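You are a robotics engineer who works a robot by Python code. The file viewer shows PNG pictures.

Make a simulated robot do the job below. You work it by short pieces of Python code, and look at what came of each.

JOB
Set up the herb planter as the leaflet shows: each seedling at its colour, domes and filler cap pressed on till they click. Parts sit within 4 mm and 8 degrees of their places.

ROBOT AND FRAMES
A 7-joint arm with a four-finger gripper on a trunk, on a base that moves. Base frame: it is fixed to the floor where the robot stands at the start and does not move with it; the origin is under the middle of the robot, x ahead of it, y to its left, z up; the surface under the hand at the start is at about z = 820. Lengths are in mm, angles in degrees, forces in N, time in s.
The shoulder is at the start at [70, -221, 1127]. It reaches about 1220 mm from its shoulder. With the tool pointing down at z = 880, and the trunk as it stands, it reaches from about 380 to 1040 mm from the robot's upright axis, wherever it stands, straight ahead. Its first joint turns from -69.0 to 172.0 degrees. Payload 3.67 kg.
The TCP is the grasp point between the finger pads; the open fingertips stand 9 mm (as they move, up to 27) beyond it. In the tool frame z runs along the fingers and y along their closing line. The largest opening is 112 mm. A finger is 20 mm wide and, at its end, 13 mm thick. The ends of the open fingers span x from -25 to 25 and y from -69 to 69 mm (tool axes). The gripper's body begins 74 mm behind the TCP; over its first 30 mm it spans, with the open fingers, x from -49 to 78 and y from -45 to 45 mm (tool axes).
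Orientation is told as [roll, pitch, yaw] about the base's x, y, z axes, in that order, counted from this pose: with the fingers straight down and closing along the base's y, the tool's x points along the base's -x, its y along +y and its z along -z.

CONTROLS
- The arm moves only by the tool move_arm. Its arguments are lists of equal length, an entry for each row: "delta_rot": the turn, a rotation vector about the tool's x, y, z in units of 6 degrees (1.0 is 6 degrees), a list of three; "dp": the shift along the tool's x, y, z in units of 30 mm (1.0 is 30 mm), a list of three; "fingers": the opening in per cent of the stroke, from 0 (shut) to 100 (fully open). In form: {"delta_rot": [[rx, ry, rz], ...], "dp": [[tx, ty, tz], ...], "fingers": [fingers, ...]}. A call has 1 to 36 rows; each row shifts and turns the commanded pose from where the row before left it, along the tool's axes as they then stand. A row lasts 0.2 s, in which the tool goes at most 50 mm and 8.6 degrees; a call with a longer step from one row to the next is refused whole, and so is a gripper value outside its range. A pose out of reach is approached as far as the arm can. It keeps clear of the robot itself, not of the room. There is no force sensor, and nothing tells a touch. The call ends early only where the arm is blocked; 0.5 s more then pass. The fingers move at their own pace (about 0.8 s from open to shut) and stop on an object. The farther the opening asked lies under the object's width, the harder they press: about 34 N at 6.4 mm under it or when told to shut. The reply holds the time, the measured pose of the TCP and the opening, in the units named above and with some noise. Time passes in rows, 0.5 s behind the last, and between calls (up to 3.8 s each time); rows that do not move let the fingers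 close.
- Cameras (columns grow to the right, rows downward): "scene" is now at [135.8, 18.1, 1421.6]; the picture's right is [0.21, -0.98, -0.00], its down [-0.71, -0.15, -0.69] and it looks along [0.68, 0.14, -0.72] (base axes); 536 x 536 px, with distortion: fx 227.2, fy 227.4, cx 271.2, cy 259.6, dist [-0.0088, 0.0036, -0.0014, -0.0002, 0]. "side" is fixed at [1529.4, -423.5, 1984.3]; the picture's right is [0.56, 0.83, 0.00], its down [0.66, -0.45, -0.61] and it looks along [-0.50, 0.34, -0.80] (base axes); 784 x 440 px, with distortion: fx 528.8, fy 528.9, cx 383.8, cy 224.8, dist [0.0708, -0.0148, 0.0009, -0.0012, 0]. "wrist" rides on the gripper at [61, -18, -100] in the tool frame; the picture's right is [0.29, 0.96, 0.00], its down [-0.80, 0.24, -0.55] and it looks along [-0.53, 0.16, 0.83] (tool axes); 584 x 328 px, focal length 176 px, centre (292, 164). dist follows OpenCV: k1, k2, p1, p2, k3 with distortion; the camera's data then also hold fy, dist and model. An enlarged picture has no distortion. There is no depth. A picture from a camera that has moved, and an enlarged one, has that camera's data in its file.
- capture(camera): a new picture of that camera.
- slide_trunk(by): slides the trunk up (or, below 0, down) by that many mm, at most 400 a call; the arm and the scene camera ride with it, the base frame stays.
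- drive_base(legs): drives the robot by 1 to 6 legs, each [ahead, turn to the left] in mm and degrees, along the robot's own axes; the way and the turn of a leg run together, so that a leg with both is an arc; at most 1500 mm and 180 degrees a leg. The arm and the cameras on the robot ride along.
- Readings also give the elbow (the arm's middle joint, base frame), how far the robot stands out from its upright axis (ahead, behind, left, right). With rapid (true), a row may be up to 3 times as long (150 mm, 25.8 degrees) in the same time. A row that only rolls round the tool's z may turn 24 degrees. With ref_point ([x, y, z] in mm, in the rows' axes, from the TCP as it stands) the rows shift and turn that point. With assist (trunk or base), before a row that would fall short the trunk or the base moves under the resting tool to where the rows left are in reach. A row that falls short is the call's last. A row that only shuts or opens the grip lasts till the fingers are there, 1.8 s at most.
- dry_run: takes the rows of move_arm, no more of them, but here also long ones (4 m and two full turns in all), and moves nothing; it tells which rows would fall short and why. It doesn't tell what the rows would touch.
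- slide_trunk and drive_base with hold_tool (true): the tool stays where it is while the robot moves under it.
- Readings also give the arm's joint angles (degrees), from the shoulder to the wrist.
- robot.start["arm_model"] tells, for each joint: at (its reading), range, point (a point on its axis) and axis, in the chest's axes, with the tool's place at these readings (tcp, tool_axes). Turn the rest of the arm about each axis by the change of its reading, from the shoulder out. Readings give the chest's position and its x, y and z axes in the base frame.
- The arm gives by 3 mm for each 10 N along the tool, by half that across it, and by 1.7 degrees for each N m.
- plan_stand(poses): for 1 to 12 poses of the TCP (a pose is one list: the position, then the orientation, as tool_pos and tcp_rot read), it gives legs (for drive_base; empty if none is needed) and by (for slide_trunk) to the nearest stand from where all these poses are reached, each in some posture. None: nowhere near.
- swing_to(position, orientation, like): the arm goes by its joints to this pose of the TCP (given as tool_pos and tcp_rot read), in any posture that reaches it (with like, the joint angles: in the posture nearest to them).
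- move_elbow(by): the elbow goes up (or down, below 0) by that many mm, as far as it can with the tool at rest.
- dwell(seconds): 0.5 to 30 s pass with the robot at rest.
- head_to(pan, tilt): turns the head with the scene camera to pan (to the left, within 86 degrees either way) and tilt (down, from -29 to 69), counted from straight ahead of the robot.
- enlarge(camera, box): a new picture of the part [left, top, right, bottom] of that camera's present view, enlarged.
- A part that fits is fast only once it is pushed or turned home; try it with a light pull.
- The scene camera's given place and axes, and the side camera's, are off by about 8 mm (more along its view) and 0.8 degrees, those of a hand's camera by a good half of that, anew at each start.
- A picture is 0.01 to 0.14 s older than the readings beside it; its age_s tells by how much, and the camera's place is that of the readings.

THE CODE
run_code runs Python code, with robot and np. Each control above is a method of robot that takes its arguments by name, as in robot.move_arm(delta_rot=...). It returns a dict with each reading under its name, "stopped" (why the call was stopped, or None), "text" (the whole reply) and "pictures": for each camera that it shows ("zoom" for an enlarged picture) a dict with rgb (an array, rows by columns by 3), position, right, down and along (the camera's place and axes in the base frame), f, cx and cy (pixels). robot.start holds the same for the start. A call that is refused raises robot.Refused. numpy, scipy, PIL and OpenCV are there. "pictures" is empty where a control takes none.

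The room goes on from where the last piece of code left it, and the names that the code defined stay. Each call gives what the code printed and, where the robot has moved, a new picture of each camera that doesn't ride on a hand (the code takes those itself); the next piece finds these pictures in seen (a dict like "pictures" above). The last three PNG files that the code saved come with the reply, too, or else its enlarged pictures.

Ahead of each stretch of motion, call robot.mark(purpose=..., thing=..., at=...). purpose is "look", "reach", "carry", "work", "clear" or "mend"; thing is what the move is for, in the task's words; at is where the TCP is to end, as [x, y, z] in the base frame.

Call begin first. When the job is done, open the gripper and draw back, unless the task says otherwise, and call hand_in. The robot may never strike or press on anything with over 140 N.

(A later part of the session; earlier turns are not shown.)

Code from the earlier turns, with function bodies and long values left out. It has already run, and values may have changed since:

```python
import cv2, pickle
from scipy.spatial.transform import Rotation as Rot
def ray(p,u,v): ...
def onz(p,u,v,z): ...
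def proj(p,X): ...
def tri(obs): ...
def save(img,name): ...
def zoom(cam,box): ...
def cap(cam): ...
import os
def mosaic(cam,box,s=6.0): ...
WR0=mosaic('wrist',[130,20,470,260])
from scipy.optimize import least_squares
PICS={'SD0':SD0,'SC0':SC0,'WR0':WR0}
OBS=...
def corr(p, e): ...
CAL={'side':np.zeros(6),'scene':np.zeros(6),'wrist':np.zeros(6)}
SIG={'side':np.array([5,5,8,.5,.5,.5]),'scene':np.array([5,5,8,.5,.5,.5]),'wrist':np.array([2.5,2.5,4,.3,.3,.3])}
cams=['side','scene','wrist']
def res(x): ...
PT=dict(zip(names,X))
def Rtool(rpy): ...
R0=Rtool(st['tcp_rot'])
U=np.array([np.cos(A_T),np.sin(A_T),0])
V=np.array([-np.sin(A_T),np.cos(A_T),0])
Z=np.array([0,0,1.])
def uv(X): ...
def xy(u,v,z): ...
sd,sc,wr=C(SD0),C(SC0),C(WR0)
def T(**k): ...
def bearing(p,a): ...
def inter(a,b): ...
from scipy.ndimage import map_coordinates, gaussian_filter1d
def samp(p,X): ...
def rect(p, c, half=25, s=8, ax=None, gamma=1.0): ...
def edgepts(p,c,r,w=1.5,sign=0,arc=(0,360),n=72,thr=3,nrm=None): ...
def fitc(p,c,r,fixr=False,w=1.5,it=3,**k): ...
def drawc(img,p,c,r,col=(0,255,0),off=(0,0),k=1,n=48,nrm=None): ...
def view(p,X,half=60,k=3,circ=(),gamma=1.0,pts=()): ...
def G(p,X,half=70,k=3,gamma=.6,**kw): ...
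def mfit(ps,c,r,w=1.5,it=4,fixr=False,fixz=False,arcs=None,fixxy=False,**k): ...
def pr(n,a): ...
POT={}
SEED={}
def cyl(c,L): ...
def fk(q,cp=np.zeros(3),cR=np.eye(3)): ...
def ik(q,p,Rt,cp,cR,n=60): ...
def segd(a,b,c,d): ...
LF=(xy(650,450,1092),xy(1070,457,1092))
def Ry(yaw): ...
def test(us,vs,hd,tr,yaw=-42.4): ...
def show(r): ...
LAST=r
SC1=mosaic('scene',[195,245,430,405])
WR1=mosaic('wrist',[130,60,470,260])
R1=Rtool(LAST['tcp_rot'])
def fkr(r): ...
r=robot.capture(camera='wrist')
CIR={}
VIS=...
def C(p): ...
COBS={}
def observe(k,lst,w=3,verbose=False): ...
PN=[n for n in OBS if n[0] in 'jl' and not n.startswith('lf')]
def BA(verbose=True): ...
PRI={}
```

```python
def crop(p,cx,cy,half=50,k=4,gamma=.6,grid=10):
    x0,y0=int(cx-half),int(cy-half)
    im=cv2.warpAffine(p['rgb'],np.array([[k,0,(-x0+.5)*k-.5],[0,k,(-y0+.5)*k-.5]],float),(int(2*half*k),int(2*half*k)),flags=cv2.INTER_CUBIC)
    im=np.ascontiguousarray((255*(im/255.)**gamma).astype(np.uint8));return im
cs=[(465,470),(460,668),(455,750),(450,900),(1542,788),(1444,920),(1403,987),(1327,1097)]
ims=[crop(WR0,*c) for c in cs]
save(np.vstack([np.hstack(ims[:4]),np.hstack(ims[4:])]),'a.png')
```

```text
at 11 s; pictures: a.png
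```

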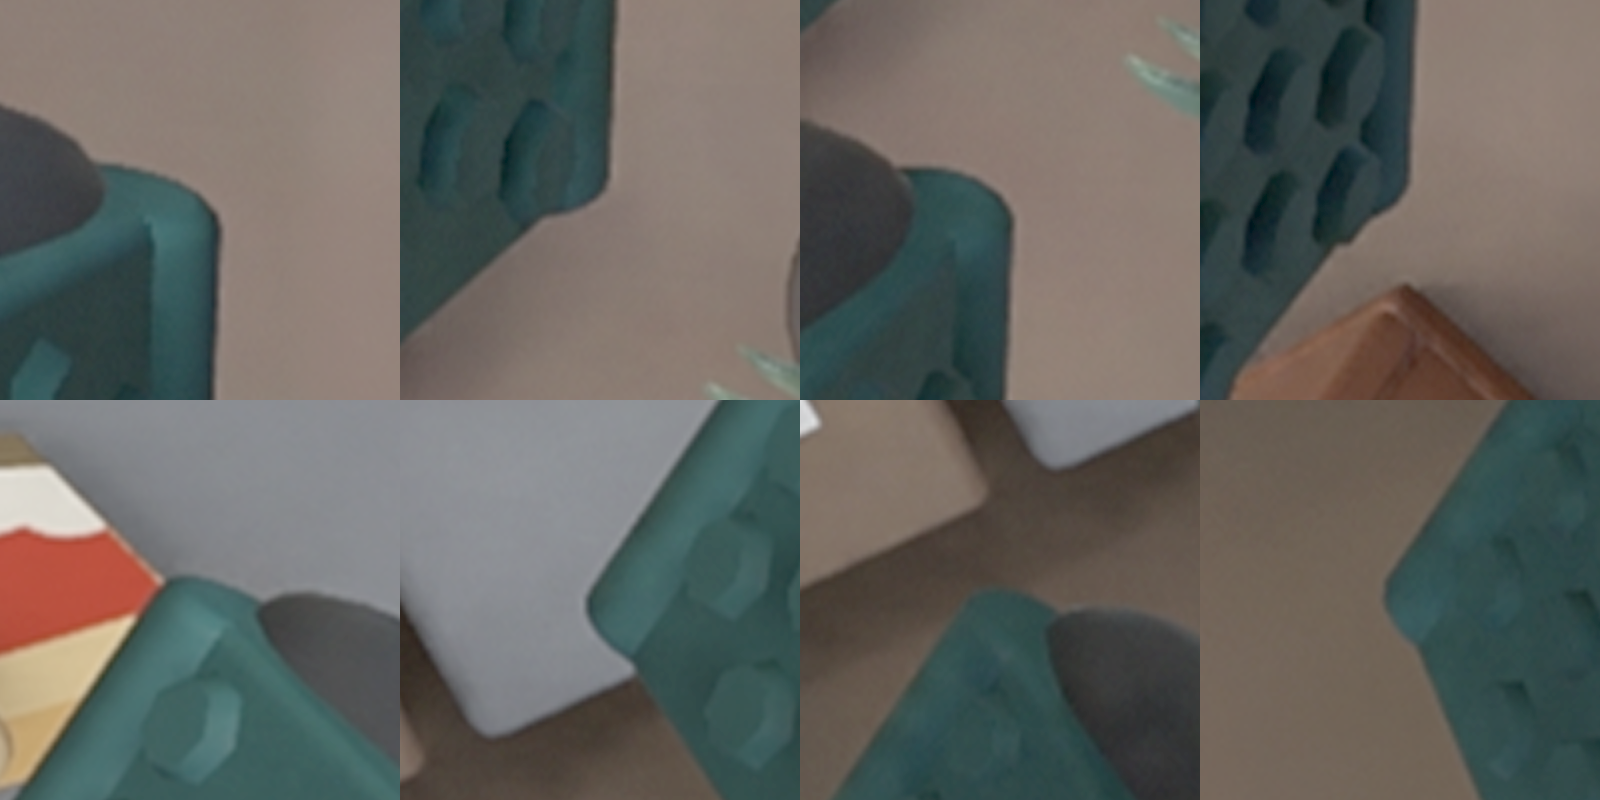

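```python
al=np.array([-52.97,15.9,83.31]);al/=np.linalg.norm(al);ri=np.array([28.9,95.73,0.05]);ri-=al*(ri@al);ri/=np.linalg.norm(ri)
NOM=dict(position=np.array([60.5,-18.3,-100.]),right=ri,down=np.cross(al,ri),along=al)
def toolcam(p,he=None):
    q=dict(p);q.update(corr(NOM,CAL['wrist']) if he is None else he);return q
tc=toolcam(WR0);print(tc['position'],100*tc['along'],100*tc['right'])
cor=[(469,474),(462,668),(458,752),(452,901),(1535,783),(1440,921),(1397,986),(1323,1098)]
for i,c in enumerate(cor):
    d=ray(tc,*c);y=-56 if i<4 else 56;print(tc['position']+d*(y-tc['position'][1])/d[1])
def f(x):
    q=corr(tc,np.r_[0,0,0,x[3:6]]);q['position']=x[:3]
    P=np.array([[xx,y,9] for y in(-56,56) for xx in(x[6],x[7],-x[7],-x[6])])
    return np.r_[(proj(q,P)-cor).ravel()/1.5,x[3:6]/.15]
s=least_squares(f,[60,-18,-100,0,0,0,24,5]);print(s.x,s.fun)
```

```text
[ 61.35 -18.87 -99.61] [-52.28  15.97  83.74] [28.92 95.73 -0.2 ]
[ 26.31 -56.     0.46]
[  6.52 -56.     0.66]
[ -3.31 -56.     0.49]
[-23.47 -56.     0.48]
[26.16 56.    1.07]
[ 6.54 56.    1.34]
[-3.76 56.    1.2 ]
[-23.69  56.     0.93]
[ 59.95 -18.75 -91.55   0.02   0.01   0.06  24.9    5.06] [ 0.11 -0.42 -0.34  0.02  0.08  1.04  0.23 -0.88 -0.04 -0.69 -0.08  1.4
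  0.13  0.33 -0.08 -0.79  0.16  0.06  0.41]
at 11 s; pictures: none, as the robot has not moved
```

```python
NOM['position']=np.array([60.7,-18.3,-100.])
Rn=np.stack([NOM['right'],NOM['down'],NOM['along']],1)
PRI['wrist']=np.r_[Rn.T@(np.array([59.95,-18.75,-91.55])-NOM['position']),0,0,0];SIG['wrist']=np.array([.4,.4,.4,.4,.4,.4])
SIG['side']=np.array([7,7,10,.6,.6,.6]);SIG['scene']=SIG['side'].copy()
zb=CIR['potA'][0][2];BA();dz=CIR['potA'][0][2]-zb;print(dz)
ZT=CIR['potA'][0][2]-42;print('ZT',ZT)
sd,sc,wr,sc1,wr1=[C(PICS[k]) for k in('SD0','SC0','WR0','SC1','WR1')]
WICK={}
for n in('w1','w2','w3'):
    WICK[n]=T(**OBS[n])[0]
WICK['w4']=T(SD0=(1098.5,2052),SC1=(1288,186))[0]
for n in WICK: print(n,uv(WICK[n]))
FL=T(SD0=(950,673),SC0=(523.5,666),WR0=(738,931),SC1=(410.5,352))[0];print('float',uv(FL))
for n in CIR: print(n,uv(CIR[n][0]))
HE=corr(NOM,CAL['wrist']);HE['position']=np.array([59.95,-18.75,-91.55])
def camat(p,R,pic):
    q=dict(pic);q['position']=p+R@HE['position']
    for k in('right','down','along'):q[k]=R@HE[k]
    return q
def toolfrom(q):
    R=np.stack([q['right'],q['down'],q['along']],1)@np.stack([HE['right'],HE['down'],HE['along']],1).T
    return q['position']-R@HE['position'],R
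def rpy(R): return Rot.from_matrix(R@np.diag([-1.,1,-1])).as_euler('xyz',degrees=True)
print(toolfrom(wr1)[0],rpy(toolfrom(wr1)[1]),LAST['tool_pos'],LAST['tcp_rot'])
CMD=[(toolfrom(wr1)[0]+np.array(LAST['tool_pos']))/2,Rtool([0.0,0.0,33.3])]
from scipy.spatial.transform import Slerp
def plan(wps,vmax=220,acc=450,wmax=38,start=None,g0=None):
    """wps: list of dict(p, R, g(opening mm), r(blend radius), v(max speed on the leg)). Returns list of (p,R,g)."""
    p0,R0_=start if start is not None else CMD
    g0=GRIP[0] if g0 is None else g0
    P=[np.array(p0)];Rs=[R0_];Gs=[g0];Bs=[0];Vs=[vmax]
    for w in wps:
        P.append(np.array(w['p'],float));Rs.append(w.get('R',Rs[-1]));Gs.append(w.get('g',Gs[-1]));Bs.append(w.get('r',30));Vs.append(w.get('v',vmax))
    P=np.array(P);L=np.maximum(np.linalg.norm(np.diff(P,axis=0),axis=1),1e-3);S=np.r_[0,np.cumsum(L)]
    s=np.linspace(0,S[-1],1500);Q=np.stack([np.interp(s,S,P[:,k]) for k in range(3)],1)
    for i in range(1,len(P)-1):
        b1=min(Bs[i],L[i-1]*(.5 if i>1 else .95));b2=min(Bs[i],L[i]*(.5 if i<len(P)-2 else .95))
        if min(b1,b2)<=0.01: continue
        m=(s>S[i]-b1)&(s<S[i]+b2);t=((s[m]-S[i]+b1)/(b1+b2))[:,None]
        a=P[i]+(P[i-1]-P[i])*b1/L[i-1];c=P[i]+(P[i+1]-P[i])*b2/L[i]
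        Q[m]=(1-t)**2*a+2*t*(1-t)*P[i]+t*t*c
    sl=Slerp(S,Rot.from_matrix(np.array(Rs)));RR=sl(np.clip(s,0,S[-1]))
    ds=np.linalg.norm(np.diff(Q,axis=0),axis=1)+1e-9;da=np.degrees((RR[:-1].inv()*RR[1:]).magnitude())
    de=np.maximum(ds,da*vmax/wmax)
    vl=np.array(Vs[1:])[np.clip(np.searchsorted(S,s)-1,0,len(L)-1)].astype(float)
    tn=np.diff(Q,axis=0)/ds[:,None];kap=np.linalg.norm(np.diff(tn,axis=0),axis=1)/ds[1:]
    vl[1:-1]=np.minimum(vl[1:-1],np.maximum(np.sqrt(1.5*acc/np.maximum(kap,1e-6)),25));vl[0]=vl[-1]=0
    for i in range(1,len(s)):vl[i]=min(vl[i],np.sqrt(vl[i-1]**2+2*acc*de[i-1]))
    for i in range(len(s)-2,-1,-1):vl[i]=min(vl[i],np.sqrt(vl[i+1]**2+2*acc*de[i]))
    t=np.r_[0,np.cumsum(2*de/(vl[1:]+vl[:-1]))];n=max(1,int(np.ceil(t[-1]/.2)))
    sk=np.interp(np.arange(1,n+1)/n*t[-1],t,s)
    return [(np.array([np.interp(a,s,Q[:,k]) for k in range(3)]),sl(min(a,S[-1])).as_matrix(),float(np.interp(a,S,Gs))) for a in sk]
GRIP=[112.0]
def rows(seq,start=None):
    p,R=start if start is not None else CMD;dp=[];dr=[];fg=[]
    for p2,R2,g in seq:
        dp.append((R.T@(p2-p)/30).tolist());dr.append((np.degrees(Rot.from_matrix(R.T@R2).as_rotvec())/6).tolist());fg.append(float(np.clip(g/1.12,0,100)));p,R=p2,R2
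    return dict(dp=dp,delta_rot=dr,fingers=fg)
LOG=[]
def run(seq):
    global LAST
    while seq:
        part,seq=seq[:36],seq[36:]
        r=robot.move_arm(**rows(part));LAST=r;CMD[:]=[part[-1][0].copy(),part[-1][1].copy()];GRIP[0]=part[-1][2]
        LOG.append((CMD[0].copy(),CMD[1].copy(),{k:v for k,v in r.items() if k!='pictures'}))
        print(len(part),'rows; t',r['t'],'cmd',uv(CMD[0]),'meas-cmd',uv(np.array(r['tool_pos'])-CMD[0]),'rot',r['tcp_rot'],rpy(CMD[1]),'w',r['width'],'q',r['joint angles'],'stop',r['stopped'])
        if r['stopped']: print(r['text']);return r
    _,_,pts,_=fkr(r);print('  elbow',uv(r['elbow']),'forearm-leaflet',round(segd(pts[3],pts[5],LF[0]-7*Z,LF[1]-7*Z)),'chest z',r['chest position'][2])
    return r
def dry(seq): print(len(seq),robot.dry_run(**rows(seq[:36]))['text'])
def hold(g,n=1,at=None):
    p,R=at[:2] if at is not None else CMD
    return [(p.copy(),R.copy(),g)]*n
YT=np.degrees(np.arctan2(*(CIR['s4'][0]-CIR['s1'][0])[1::-1]));print('tank yaw',YT)
```

```text
cost 15.539592010083087 269 {'side': array([ 2.34,  5.74,  1.65, -0.17, -0.1 ,  0.38]), 'scene': array([ 4.14, -1.67, 17.37,  0.31, -0.01,  0.93]), 'wrist': array([-0.65, -4.22,  7.31,  0.46,  0.16,  0.05])}
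SD0 [ 0.  0.  0. -0. -0.  0.]
SC0 [-0.12 -0.24  0.13  0.02 -0.    0.04]
WR0 [ 0.13 -0.56 -0.45  0.05  0.06 -0.02]
SC1 [ 0.2   0.2   0.01 -0.01  0.   -0.01]
WR1 [-0.16  0.33  0.11 -0.01 -0.05  0.02]
{'deck': 839.91, 'dome': 823.88, 'pot': 861.06, 'seed': 867.32, 'sock': 833.97}
-7.896762308980556
ZT 819.0576166868184
w1 [295.69 601.18 846.87]
w2 [364.13 601.59 847.08]
w3 [479.95 348.71 847.45]
w4 [1046.49  686.65  846.6 ]
float [409.85 590.79 890.04]
potA [348.03 357.03 861.06]
potB [320.77 536.17 861.06]
potC [496.11 429.01 861.06]
potD [483.39 584.7  861.06]
yellow [257.99 426.63 867.32]
blue [410.41 485.58 867.32]
green [590.7  457.71 867.32]
purple [1033.98  562.01  867.32]
h1 [249.13 718.17 839.91]
h2 [317.12 718.22 839.91]
h3 [385.13 718.29 839.91]
h4 [453.12 718.35 839.91]
hs [515.17 690.43 839.91]
hf [515.12 746.39 839.91]
d1 [624.9  748.18 823.88]
d2 [770.93 761.6  823.88]
d3 [937.96 749.1  823.88]
d4 [579.31 344.39 823.88]
s1 [610.18 606.94 833.97]
s2 [678.16 603.2  833.97]
s3 [746.05 599.43 833.97]
s4 [813.99 595.68 833.97]
[ 552.81  213.55 1320.98] [ 0.11 -0.03 33.33] [552.2, 214.2, 1321.2] [0.0, 0.0, 33.3]
tank yaw -42.3620808311797
at 11 s; pictures: none, as the robot has not moved
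```

```python
RT=Ry(YT)
def tcp_for(X,R,xo,z): 
    p=np.array(X,float)-R[:,0]*xo;p[2]=z;return p
pg=tcp_for(WICK['w1'],RT,16,895)
seq=plan([dict(p=pg+70*Z,R=RT,g=26,r=50),dict(p=pg)])
dry(seq)
robot.mark(purpose='reach',thing='first wick',at=[float(a) for a in tcp_for(WICK['w1'],RT,16,860)])
r=run(seq)
def wpic(box=(150,70,440,290)):
    W=mosaic('wrist',list(box));W['rd']=LAST;W['cmd']=(CMD[0].copy(),CMD[1].copy());return W
W=wpic((60,20,520,300));PICS['WR2']=W;save(cv2.resize(W['rgb'],None,fx=.6,fy=.6,interpolation=cv2.INTER_AREA),'a.png')
```

```text
14 every row is in reach
14 rows; t 14.2 cmd [311.66 600.3  895.  ] meas-cmd [-0.98  0.21 -2.  ] rot [0.1, -0.1, -42.4] [  0.     0.   -42.36] w 25.5 q [105.3, -7.6, 51.0, 98.0, 103.0, 48.5, -9.0] stop None
  elbow [ 655.65  489.7  1429.4 ] forearm-leaflet 267 chest z 1315.4
at 14 s; pictures: scene, side, a.png
```

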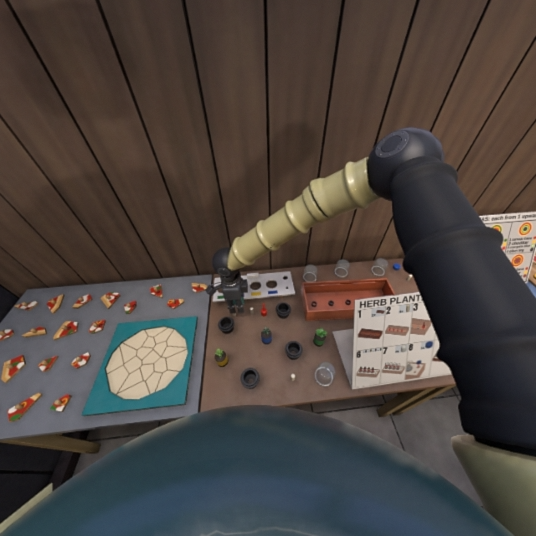

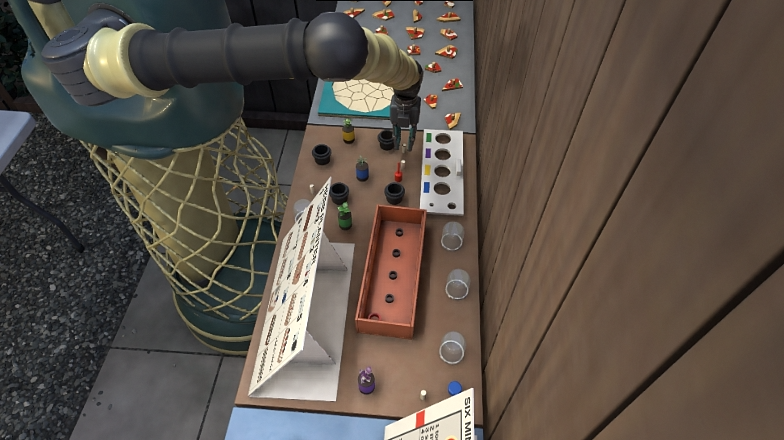

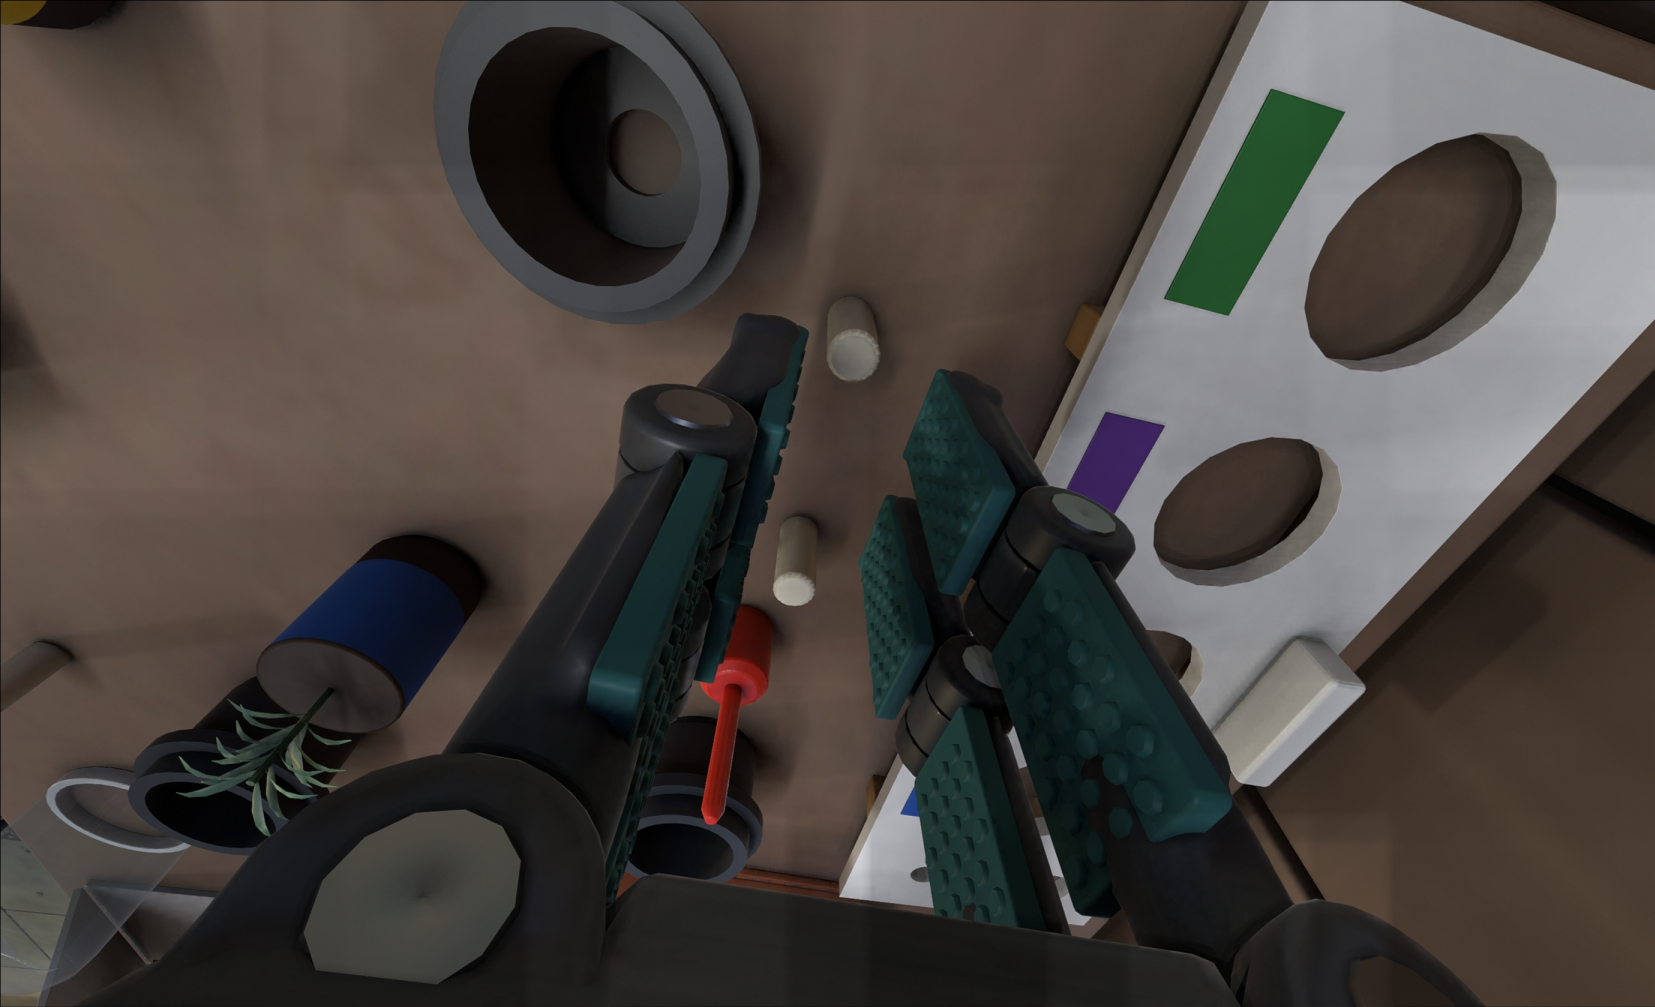

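```python
def register(W,lst,w=3,extra=None,verbose=True,srot=.12):
    """PnP of a wrist/scene picture against the circle landmarks, with the reported pose as a prior."""
    base=corr(W,CAL[W['cam']]);e=W.get('e',np.zeros(6)).copy()
    for it,ww in enumerate((w,1.2,.8)):
        q=corr(base,e);Es=[]
        for n in lst.split():
            c,r,g,o=CIR[n];a=fitc(q,c,r,w=ww,fixr=True,**o)
            if a[3]<15 or a[2]>.25: 
                if it==2 and verbose: print('skip',n,a[2:])
                continue
            E=edgepts(q,a[0],r,w=.6,**o);Es.append((n,proj(q,E),c,r))
        def f(x):
            q=corr(base,x);o=[x/np.array([1,1,1,srot,srot,srot])]
            for n,px,c,r in Es:
                d=q['along']+((px[:,0]-q['cx'])/q['f'])[:,None]*q['right']+((px[:,1]-q['cy'])/q['f'])[:,None]*q['down']
                X=q['position']+d*((c[2]-q['position'][2])/d[:,2])[:,None]
                o.append((np.linalg.norm(X[:,:2]-c[:2],axis=1)-r)/.5)
            return np.concatenate(o)
        s=least_squares(f,e,loss='soft_l1',f_scale=1);e=s.x
    W['e']=e;q=C(W)
    if verbose:
        print('e',e,'res',[(n,(uv(fitc(q,c,r,w=.7,fixr=True,**CIR[n][3])[0])-uv(c))[:2].round(2).tolist()) for n,_,c,r in Es])
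    if W['cam']=='wrist':
        p,R=toolfrom(q)
        if verbose: print('tool',uv(p),rpy(R),'minus cmd',uv(p-W['cmd'][0]))
        return q,p,R
    return q
q,p,R=register(W,'potB h1 h2 blue d4')
tc=toolcam(W,HE)
for c,y in (((941,370),12.75),((904,457),12.75),((889,496),12.75),((860,563),12.75)):
    d=ray(tc,c[0]/.6,c[1]/.6);print(tc['position']+d*(y-tc['position'][1])/d[1])
d=ray(tc,808/.6,329/.6);print(tc['position']+d*(24.9-tc['position'][0])/d[0])
for n in('w1','w2'):
    a=fitc(q,WICK[n]-.6*Z,5.7,w=1.5,arc=(-80,80),fixr=True);print(n,uv(a[0]),a[1:],R.T@(a[0]-p))
wm=lambda c:[(np.r_[c[:2],ZT+h],r) for h,r in((27,6),(28,5),(1,6))]
save(np.hstack([view(q,WICK['w1']-10*Z,110,3,circ=wm(WICK['w1']),gamma=.7),view(q,WICK['w2']-10*Z,110,3,circ=wm(WICK['w2']),gamma=.7)]),'a.png')
```

```text
skip potB (0.41427905525554287, 32)
e [-0.16 -0.54  0.68 -0.2  -0.    0.05] res [('h1', [0.06, -0.06]), ('h2', [-0.1, 0.06]), ('blue', [0.28, -0.02]), ('d4', [-0.05, -0.02])]
tool [311.99 601.53 893.24] [  0.24  -0.29 -42.49] minus cmd [ 0.32  1.23 -1.76]
[25.8  12.75 23.71]
[ 5.93 12.75 24.8 ]
[-3.49 12.75 24.15]
[-23.3   12.75  25.53]
[ 24.9  -13.19  27.43]
w1 [296.23 601.61 846.27] (5.7, 0.05126126568472955, 72) [15.97 -1.02 46.88]
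w2 [365.59 602.22 846.48] (5.7, 0.04997270447530866, 72) [-53.24   3.57  47.05]
at 14 s; pictures: a.png
```

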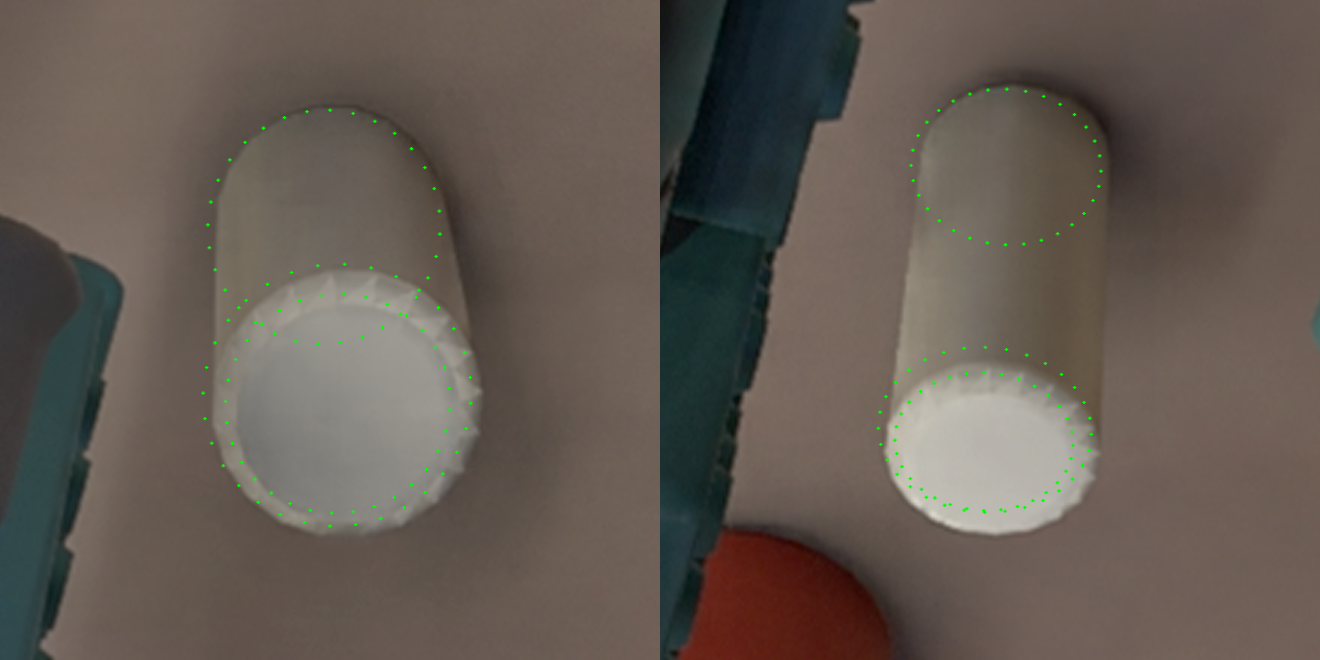

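```python
for n in 'ABCD': CIR['pot'+n][3]=dict(thr=1.5,sign=1)
q,p,R=register(W,'potB h1 h2 blue d4 potD')
observe('WR2','potB h1 h2 blue d4',w=1.5,verbose=True)
BA()
HE=corr(NOM,CAL['wrist']);HE['position']=np.array([59.95,-18.75,-91.55])
q=C(W);p,R=toolfrom(q);print(uv(p),rpy(R))
ZT=CIR['potA'][0][2]-42;print('ZT',ZT)
sd,sc,wr,sc1,wr1=[C(PICS[k]) for k in('SD0','SC0','WR0','SC1','WR1')]
for n in WICK:
    ps={'w1':[q,sd,sc1,wr],'w2':[q,sd,sc1,wr],'w3':[sd,sc1,wr,sc],'w4':[sd,sc1]}[n]
    arcs=[]
    for p_ in ps:
        d=uv(WICK[n]-p_['position']);a=np.degrees(np.arctan2(d[1],d[0]));arcs.append((a-85,a+85))
    a=mfit(ps,WICK[n],5.8,arcs=arcs,fixr=True);pr(n,a);WICK[n]=a[0]
print(R.T@(WICK['w1']-p))
```

```text
e [-0.24 -0.77  0.71 -0.27  0.01  0.08] res [('potB', [0.23, 0.2]), ('h1', [0.1, -0.09]), ('h2', [-0.05, 0.09]), ('blue', [0.16, -0.01]), ('d4', [-0.08, -0.1]), ('potD', [-0.05, 0.23])]
tool [311.93 601.48 893.17] [  0.29  -0.35 -42.51] minus cmd [ 0.27  1.18 -1.83]
WR2 potB [ 0.08 -0.7 ] [19.06  0.17 22.  ]
skip WR2 potB [19.06  0.17 22.  ]
WR2 h1 [ 0.1  -0.08] [24.23  0.05 72.  ]
WR2 h2 [-0.05  0.09] [24.27  0.05 71.  ]
WR2 blue [ 0.5  -0.32] [17.79  0.07 69.  ]
WR2 d4 [-0.08 -0.05] [25.    0.05 52.  ]
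cost 19.477582223468044 283 {'side': array([ 3.07,  4.98,  1.01, -0.19, -0.12,  0.41]), 'scene': array([ 4.  , -2.19, 17.27,  0.3 , -0.01,  0.95]), 'wrist': array([-0.64, -4.23,  7.31,  0.38,  0.16,  0.08])}
SD0 [ 0.  0.  0. -0. -0.  0.]
SC0 [-0.14 -0.32  0.06  0.02 -0.    0.04]
WR0 [ 0.17 -0.13 -0.72  0.14  0.07 -0.04]
SC1 [ 0.22  0.27  0.07 -0.01  0.   -0.01]
WR1 [-0.18  0.2  -0.09  0.02 -0.05  0.  ]
WR2 [ 0.01 -0.4   0.41 -0.13 -0.    0.05]
{'deck': 840.28, 'dome': 824.16, 'pot': 861.58, 'seed': 867.95, 'sock': 834.36}
[311.78 601.67 893.47] [  0.21  -0.22 -42.49]
ZT 819.5804914464481
w1 [295.49 601.34 848.56] (5.8, 0.15, [72, 72, 72, 72])
w2 [364.07 602.04 848.47] (5.8, 0.15, [72, 72, 72, 72])
w3 [479.74 348.84 848.81] (5.8, 0.1, [72, 72, 72, 72])
w4 [1046.76  686.88  848.78] (5.8, 0.05, [72, 72])
[16.42 -1.42 44.85]
at 14 s; pictures: none, as the robot has not moved
```

```python
CMD[0]=p.copy()
def mk(purpose,thing,at): robot.mark(purpose=purpose,thing=thing,at=[float(a) for a in at])
g=tcp_for(WICK['w1'],RT,16,861.5)
mk('reach','first wick',g)
seq=plan([dict(p=g,v=90)]);seq+=hold(7,2,seq[-1])
run(seq)
pp=tcp_for(CIR['s1'][0],RT,16,884)
mk('carry','first wick',tcp_for(CIR['s1'][0],RT,16,866))
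seq=plan([dict(p=np.r_[g[:2],958],r=45),dict(p=np.r_[pp[:2],958],r=35),dict(p=pp,v=130)])
run(seq)
W=wpic((150,40,450,260));save(cv2.resize(W['rgb'],None,fx=.7,fy=.7,interpolation=cv2.INTER_AREA),'a.png')
```

```text
5 rows; t 15.8 cmd [311.47 600.46 861.5 ] meas-cmd [-2.29 -1.44  0.2 ] rot [0.1, -0.1, -42.4] [  0.     0.   -42.36] w 12.5 q [102.9, -8.7, 49.3, 96.6, 101.1, 47.1, -8.1] stop None
  elbow [ 649.72  494.28 1402.9 ] forearm-leaflet 251 chest z 1315.4
15 rows; t 19.3 cmd [626.04 606.15 884.  ] meas-cmd [-1.5   1.29  1.2 ] rot [0.1, -0.1, -42.4] [  0.     0.   -42.36] w 12.5 q [107.9, 20.2, 40.7, 106.4, 97.2, 45.0, -28.6] stop None
  elbow [ 895.41  391.29 1442.9 ] forearm-leaflet 143 chest z 1316.8
at 19 s; pictures: scene, side, a.png
```

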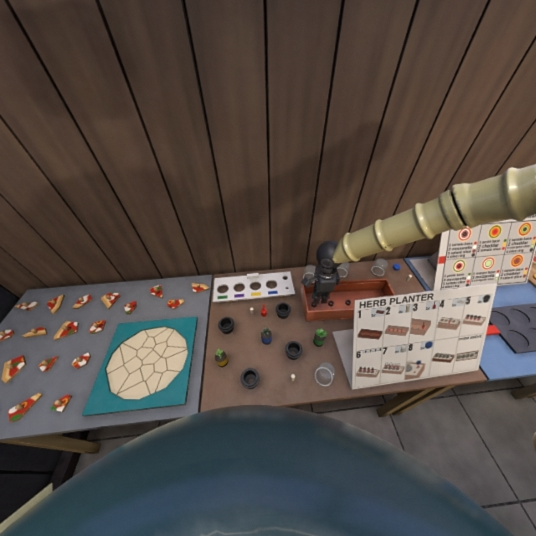

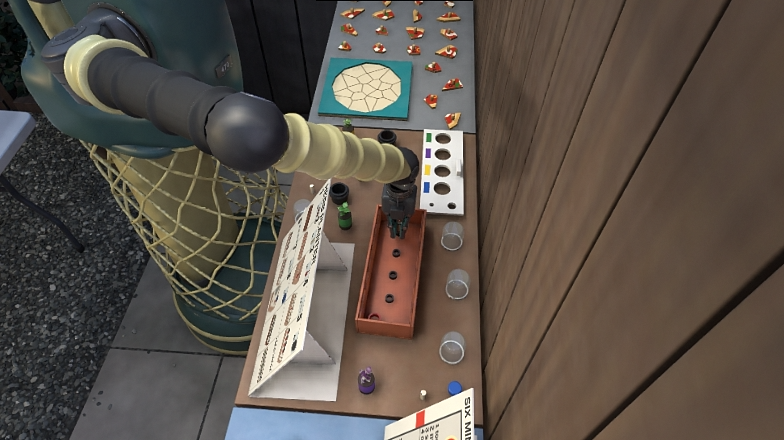

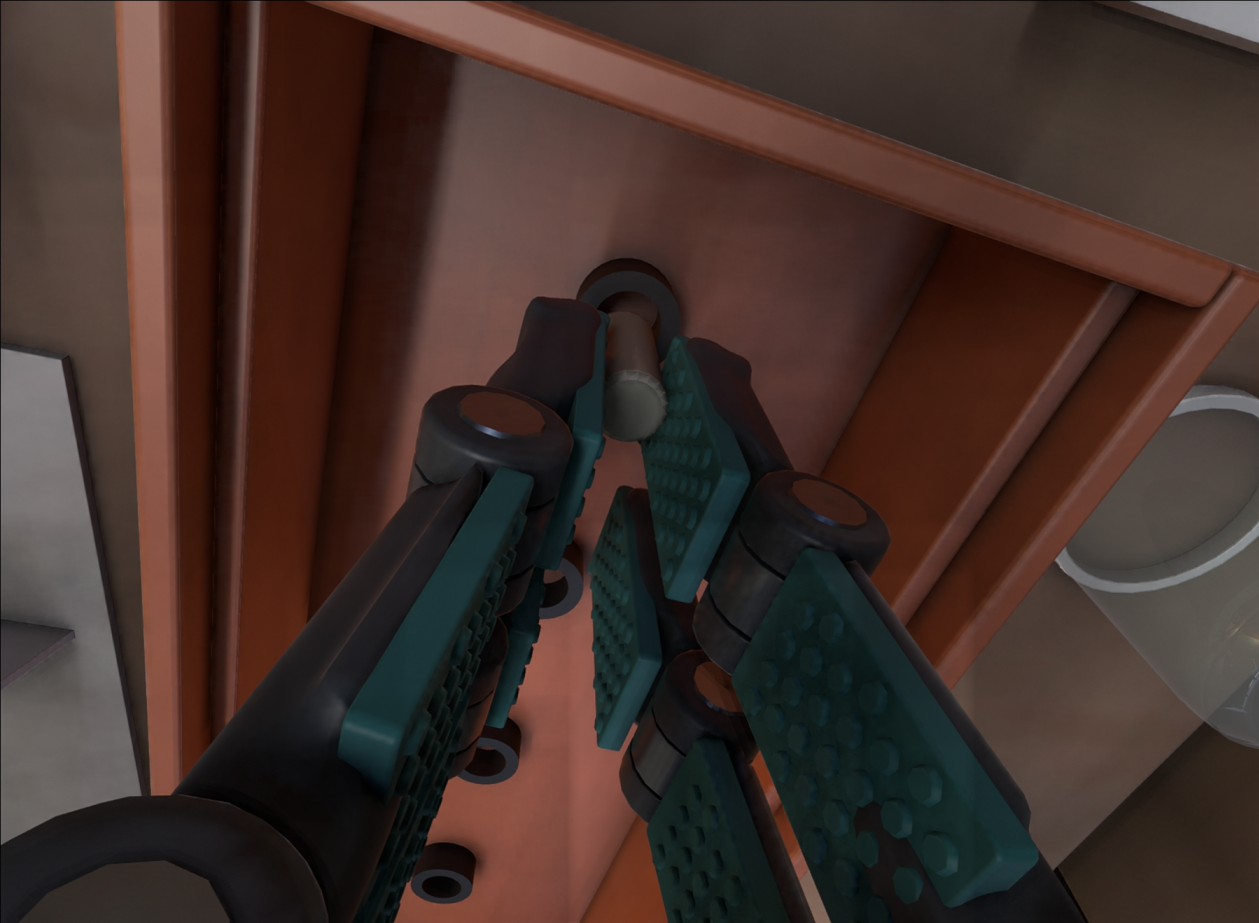

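```python
for i in range(1,5):
    CIR['s%d'%i][3]=dict(thr=1.5)
CIR['s1o']=[CIR['s1'][0],10.5,'sock',dict(thr=1.,arc=(90,270))]
q,p,R=register(W,'s1o s3 s4 d1',w=2.5)
def held(q,p,R,xo,zt,yo=0): return p+R@np.array([xo,yo,zt])
top=held(q,p,R,16,12.5);bot=held(q,p,R,16,42)
a=fitc(q,top-.8*Z,5.8,w=2,arc=(-80,80),fixr=True);print('top',R.T@(a[0]-p),a[1:])
b=fitc(q,bot+.8*Z,5.8,w=2,arc=(120,250),fixr=True,thr=1);print('bot',R.T@(b[0]-p),b[1:])
s_=fitc(q,CIR['s1'][0],6.73,w=1.5,arc=(90,250),fixr=True,thr=1);print('sock',uv(s_[0]),s_[1:],uv(CIR['s1'][0]),'bot',uv(b[0]))
save(view(q,bot+8*Z,170,3,circ=[(a[0],5.8),(b[0],5.8),(CIR['s1'][0],6.73),(CIR['s1'][0],10.5)],gamma=.6),'a.png')
S=zoom('side',[360,205,440,250])
```

```text
skip s4 (0.25197461747846717, 40)
e [-4.18 -2.17  3.65 -0.95  1.07  0.19] res [('s1o', [0.21, 0.33]), ('s3', [-0.03, -0.29]), ('d1', [-0.37, 0.26])]
tool [627.29 605.3  880.35] [  1.32  -0.69 -42.01] minus cmd [ 1.24 -0.85 -3.65]
top [15.56 -0.04 13.3 ] (5.8, 0.09655956071411964, 51)
bot [16.13 -0.43 41.19] (5.8, 0.06902526565134526, 65)
sock [610.11 607.36 834.36] (6.73, 0.054967205711746736, 71) [610.07 607.03 834.36] bot [611.69 606.58 838.97]
at 19 s; pictures: a.png
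```

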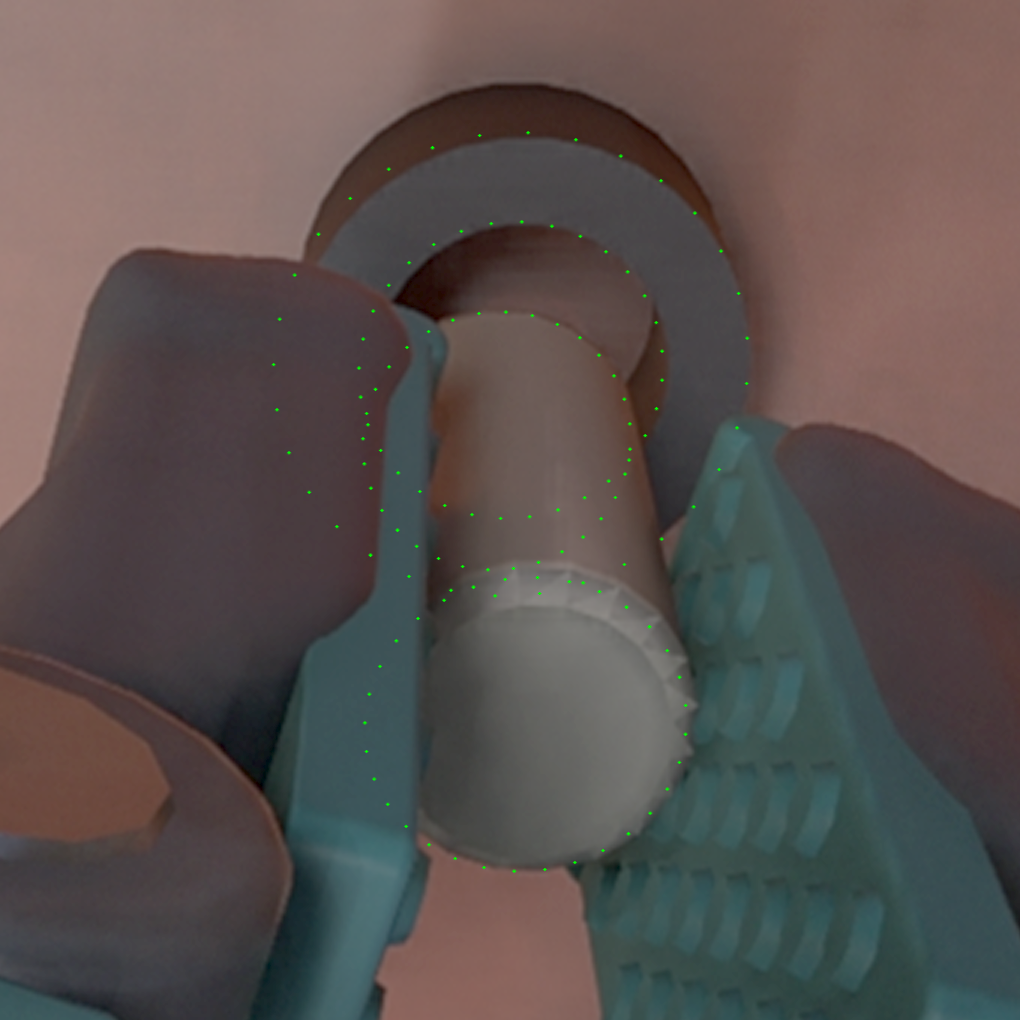

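```python
W['e']=np.zeros(6);q=C(W);p,R=toolfrom(q);print(uv(p),rpy(R),uv(LAST['tool_pos']),uv(CMD[0]))
L=[]
for n,r_,arc,o in (('s1',6.73,(90,250),dict(thr=1)),('s1',10.5,(90,260),dict(thr=1)),('s2',10.5,(10,120),dict(thr=1)),('s3',10.5,(-60,90),{}),('s4',10.5,(-80,80),{}),('s4',6.73,(0,360),{}),('d1',24.95,(-90,30),dict(sign=1)),('d1',24.95,(180,260),dict(sign=1))):
    a=fitc(q,CIR[n][0],r_,w=2.5,arc=arc,fixr=True,**o);print(n,r_,uv(a[0])-uv(CIR[n][0]),a[1:]);L.append((CIR[n][0],r_))
save(np.hstack([view(q,CIR[n][0],h,400/(2*h),circ=L,gamma=.6) for n,h in(('s2',80),('s3',70),('s4',60),('d1',230))]),'a.png')
```

```text
[625.16 606.96 883.52] [  0.1   -0.06 -42.43] [624.54 607.43 885.2 ] [626.04 606.15 884.  ]
s1 6.73 [-1.75  1.64  0.  ] (6.73, 0.037392737110846674, 70)
s1 10.5 [-1.67  1.62  0.  ] (10.5, 0.04014753053900755, 59)
s2 10.5 [-2.72  1.51  0.  ] (10.5, 0.02555014732192884, 72)
s3 10.5 [-3.48  1.6   0.  ] (10.5, 0.047394526952052374, 67)
s4 10.5 [-0.1  -1.13  0.  ] (10.5, 0.4760995734982778, 21)
s4 6.73 [-0.55  0.33  0.  ] (6.73, 0.29920206087075885, 36)
d1 24.95 [-2.28  0.47  0.  ] (24.95, 0.0354315864016197, 54)
d1 24.95 [-1.94  1.35  0.  ] (24.95, 0.16564740682128587, 52)
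at 19 s; pictures: a.png
```

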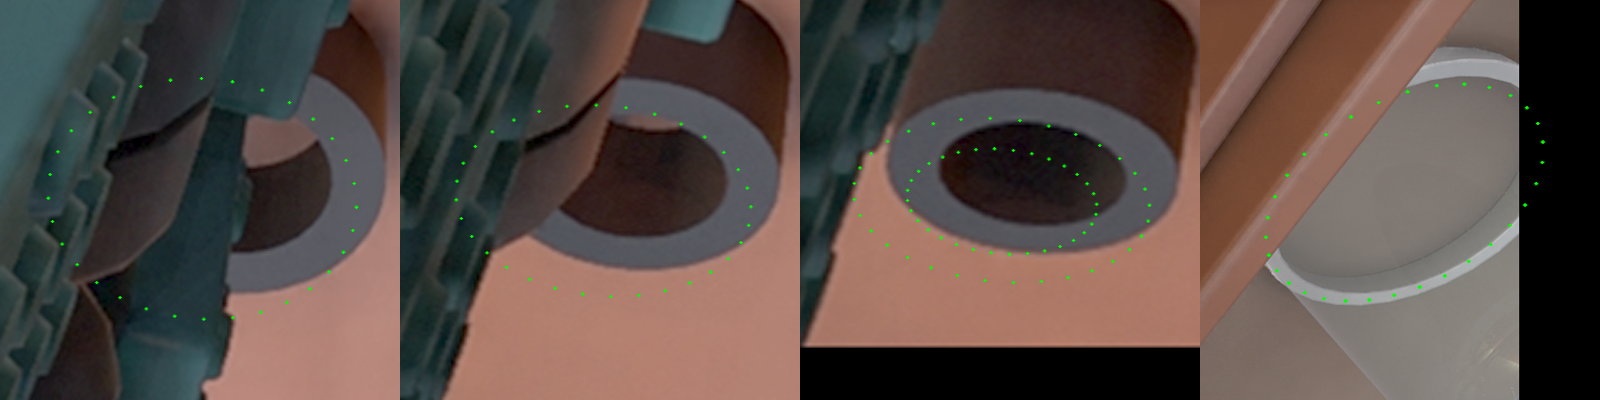

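```python
RINGS={'sock':[(6.73,0),(10.5,0)],'pot':[(19.3,1),(24.2,0)],'seed':[(18.15,0)],'dome':[(24.95,1),(28.2,-1)]}
def locate(p,c,rings,w=5,n=120,arc=(0,360),dbg=False):
    """Find concentric rings near c on the plane z=c[2]; robust to hidden arcs. Returns centre, inlier share, info matrix."""
    c=np.array(c,float)
    th=np.radians(np.linspace(arc[0],arc[1],n,endpoint=False));D=np.cos(th)[:,None]*U+np.sin(th)[:,None]*V
    def prof(c,r,sg,w):
        rr=np.arange(-w-1,w+1.001,.05);X=c+D[:,None,:]*(r+rr)[None,:,None]
        im=np.sqrt(samp(p,X)+2)*16;bad=(im.max(2)<16*np.sqrt(2.01))
        g=gaussian_filter1d(im,4,axis=1,order=1)*20
        m=np.linalg.norm(g,axis=2)/1.732 if sg==0 else sg*g.mean(2)
        m[gaussian_filter1d(bad.astype(float),6,axis=1)>.01]=0
        return rr,m
    for ww in ([w,1.0] if w>1.5 else [w]):
        gr=np.arange(-ww,ww+.01,.2 if ww>1.5 else .1);du,dv=np.meshgrid(gr,gr);S_=np.zeros(du.shape)
        for r,sg in rings:
            a=du[...,None]*np.cos(th)+dv[...,None]*np.sin(th);b=-du[...,None]*np.sin(th)+dv[...,None]*np.cos(th)
            de=a+np.sqrt(np.maximum(r*r-b*b,0))-r
            rr,m=prof(c,r,sg,ww*2);k=np.clip(np.round((de-rr[0])/.05).astype(int),0,len(rr)-1)
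            S_+=np.clip(m[np.arange(n),k]-2,0,14).sum(-1)
        i=np.unravel_index(S_.argmax(),S_.shape);c=c+du[i]*U+dv[i]*V
    for it in range(2):
        A=[];B=[]
        for r,sg in rings:
            rr,m=prof(c,r,sg,.6);sel=np.abs(rr)<=.6;m=m[:,sel];rr=rr[sel];k=m.argmax(1)
            ok=(m.max(1)>5)&(k>0)&(k<len(rr)-1);A.append(np.c_[np.cos(th),np.sin(th)][ok]);B.append(rr[k][ok])
        A=np.vstack(A);B=np.concatenate(B)
        if len(B)<8: return c,0,np.zeros((2,2))
        s=least_squares(lambda x:A@x-B,[0,0],loss='cauchy',f_scale=.12);c=c+s.x[0]*U+s.x[1]*V
    inl=np.abs(s.fun)<.25
    return c,inl.sum()/(n*len(rings)),A[inl].T@A[inl]/(n*len(rings))*2
def ringsof(n):
    c,r,g,o=CIR[n];return RINGS.get(g,[(r,0)])
def register(W,lst,w=5,verbose=True,srot=.08,minq=.2):
    base=corr(W,CAL[W['cam']]);e=np.zeros(6);e0=np.zeros(6)
    if W['cam']=='wrist':
        q2=camat(np.array(W['rd']['tool_pos']),Rtool(W['rd']['tcp_rot']),W)
        Rb=np.stack([base['right'],base['down'],base['along']],1);R2=np.stack([q2['right'],q2['down'],q2['along']],1)
        e0=np.r_[Rb.T@(q2['position']-base['position']),np.degrees(Rot.from_matrix(Rb.T@R2).as_rotvec())]/2;e=e0.copy()
    for it,ww in enumerate((w,2.5,1.2)):
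        q=corr(base,e);Es=[]
        for n in lst.split():
            c2,ql,I=locate(q,CIR[n][0],ringsof(n),w=ww)
            if ql<minq:
                if it==2 and verbose:print('skip',n,round(ql,2))
                continue
            Es.append((n,proj(q,c2)[0],np.linalg.cholesky(I+1e-6*np.eye(2)).T,ql))
        def f(x,raw=False):
            q=corr(base,x);o=[(x-e0)/np.array([1,1,1,srot,srot,srot])] if not raw else []
            for n,px,Lm,ql in Es:
                c=CIR[n][0];d=uv(onz(q,*px,c[2])-c)[:2];dist=np.linalg.norm(c-q['position'])/abs(c[2]-q['position'][2])
                o.append(d if raw else Lm@d/(.15*dist**2))
            return o if raw else np.concatenate(o)
        s=least_squares(f,e,loss='soft_l1',f_scale=1.5);e=s.x
    W['e']=e;q=C(W);W['seen']={n:px for n,px,_,ql in Es if ql>.4}
    if verbose: print('e-e0',e-e0,'res',[(n,round(float(ql),2),d.round(2).tolist()) for (n,_,_,ql),d in zip(Es,f(e,True))])
    if W['cam']=='wrist':
        p,R=toolfrom(q)
        if verbose: print('tool',uv(p),rpy(R),'minus cmd',uv(p-W['cmd'][0]))
        return q,p,R
    return q
q,p,R=register(W,'s1 s2 s3 s4 d1')
def wickpose(q,p,R,xo=16,zt=12.5,L=29.5):
    top=p+R@[xo,0,zt+.8];bot=p+R@[xo,0,zt+L-.8]
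    a=fitc(q,top,5.8,w=2,arc=(-80,80),fixr=True);b=fitc(q,bot,5.8,w=2,arc=(120,250),fixr=True,thr=1)
    print('wick top',R.T@(a[0]-p),a[2:],'bot',R.T@(b[0]-p),b[2:]);return a[0],b[0]
a,b=wickpose(q,p,R);print('need',uv(CIR['s1'][0]-b))
```

```text
e-e0 [-2.27  1.23  0.12 -0.02 -0.03 -0.  ] res [('s1', 0.54, [0.0, 0.05]), ('s2', 0.56, [-0.07, -0.01]), ('s3', 0.71, [-0.04, -0.02]), ('s4', 0.84, [0.01, 0.01]), ('d1', 0.48, [-0.1, 0.14])]
tool [626.49 605.2  884.95] [  0.08  -0.11 -42.43] minus cmd [ 0.45 -0.95  0.95]
wick top [15.6  -0.07 13.3 ] (0.09774139531326043, 51) bot [16.11 -0.37 41.2 ] (0.07656698620383962, 66)
need [-0.4   1.24 -9.36]
at 19 s; pictures: none, as the robot has not moved
```

```python
CMD[0]=p.copy()
def insert_seq(d,depth,v=35,first=4):
    t=CMD[0]+np.r_[d[:2],0]
    return plan([dict(p=t-first*Z,r=1.5,v=25),dict(p=t-depth*Z,v=v)])
d=CIR['s1'][0]-b;d=d+.1*U
run(insert_seq(d,18.6+1.2))
W=wpic((150,40,450,260));q,p,R=register(W,'s1 s2 s3 s4 d1');a,b=wickpose(q,p,R)
save(view(q,b+8*Z,170,2.5,circ=[(a,5.8),(CIR['s1'][0],6.73)],gamma=.6),'a.png')
```

```text
4 rows; t 20.2 cmd [626.19 606.44 865.15] meas-cmd [-2.63 -0.97  2.35] rot [0.2, -0.2, -42.4] [  0.     0.   -42.36] w 12.5 q [106.5, 19.6, 40.1, 105.6, 95.9, 44.1, -27.7] stop None
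  elbow [ 891.65  399.06 1432.1 ] forearm-leaflet 135 chest z 1317.0
skip s4 0.04
e-e0 [-0.86  1.15  0.19 -0.02 -0.01 -0.02] res [('s1', 0.38, [-0.03, 0.12]), ('s2', 0.57, [-0.14, -0.11]), ('s3', 0.93, [0.03, -0.06]), ('d1', 0.2, [0.04, 0.44])]
tool [625.39 605.39 867.61] [  0.21  -0.19 -42.43] minus cmd [-0.8  -1.05  2.46]
wick top [15.65 -0.01 13.3 ] (0.05088854941085774, 50) bot [15.52  0.19 41.2 ] (0.16676148672289326, 56)
at 20 s; pictures: scene, side, a.png
```

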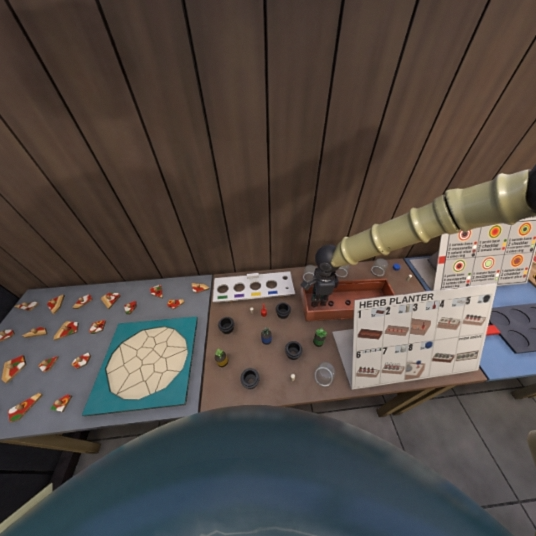

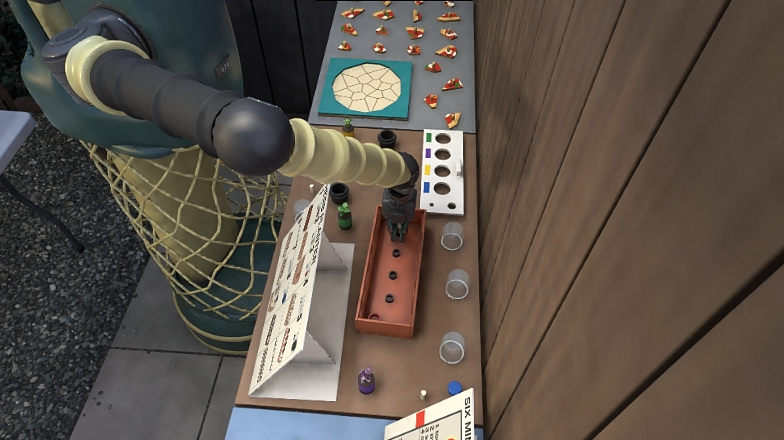

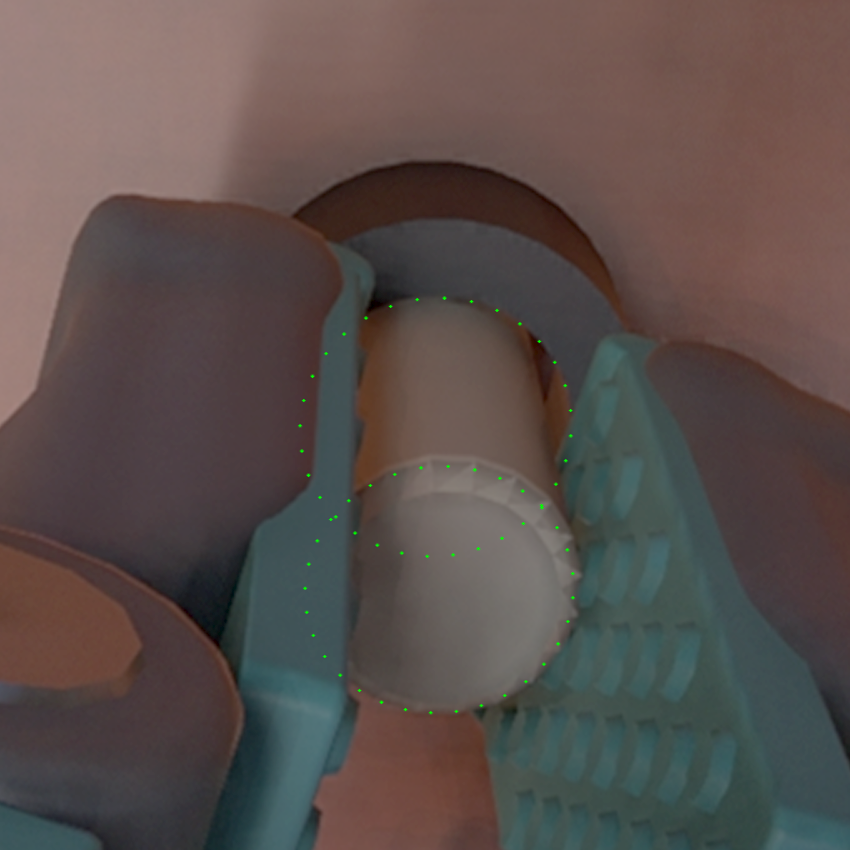

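```python
def release_seq(g,n=2,up=0.0):
    return [(CMD[0]+up*Z,CMD[1].copy(),g)]*n
def go(pre,wps,**k):
    st=(pre[-1][0],pre[-1][1]) if pre else None
    return pre+plan(wps,start=st,g0=pre[-1][2] if pre else None,**k)
c=CMD[0].copy()
mk('clear','first wick',np.r_[c[:2],940])
R2=Ry(25);pg=tcp_for(WICK['w2'],R2,16,888)
seq=go(release_seq(23,1,1.5),[dict(p=np.r_[c[:2],945],r=30),dict(p=np.r_[pg[:2],945],R=R2,r=30),dict(p=pg,v=140)])
def run2(seq,k,purpose,thing,at):
    # one flowing path; the mark changes where the leaving ends
    return run(seq)
dry(seq)
mk('reach','second wick',tcp_for(WICK['w2'],R2,16,861.5))
run(seq)
W=wpic((100,30,480,260));q,p,R=register(W,'h1 h2 h3 h4 potD blue potB')
def findwick(q,n):
    d=uv(WICK[n]-q['position']);a=np.degrees(np.arctan2(d[1],d[0]))
    f_=fitc(q,np.r_[WICK[n][:2],848.6],5.8,w=2,arc=(a-80,a+80),fixr=True);print(n,'moved',uv(f_[0]-WICK[n]),f_[2:]);return f_[0]
w=findwick(q,'w2');print(R.T@(w-p))
save(cv2.resize(W['rgb'],None,fx=.5,fy=.5,interpolation=cv2.INTER_AREA),'a.png')
S=zoom('side',[350,130,470,250])
```

```text
17 every row is in reach
17 rows; t 24.5 cmd [371.03 616.44 888.  ] meas-cmd [-3.81 -0.92  0.5 ] rot [0.0, 0.2, 25.0] [ 0.  0. 25.] w 22.6 q [101.4, 0.3, 53.4, 99.0, 97.7, 52.6, -79.5] stop None
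  elbow [ 730.66  480.16 1397.1 ] forearm-leaflet 219 chest z 1314.5
skip h2 0.18
skip blue 0
skip potB 0
e-e0 [-1.69  0.3   0.43  0.01 -0.04 -0.04] res [('h1', 0.96, [-0.16, 0.09]), ('h3', 0.69, [0.09, 0.06]), ('h4', 0.36, [0.1, -0.03]), ('potD', 0.79, [-0.13, -0.1])]
tool [369.88 616.07 887.65] [ 0.    0.11 25.04] minus cmd [-1.15 -0.37 -0.35]
w2 moved [ 0.09 -0.29  0.13] (0.0750277432221158, 72)
[15.31 -1.07 39.08]
at 25 s; pictures: scene, side, a.png
```

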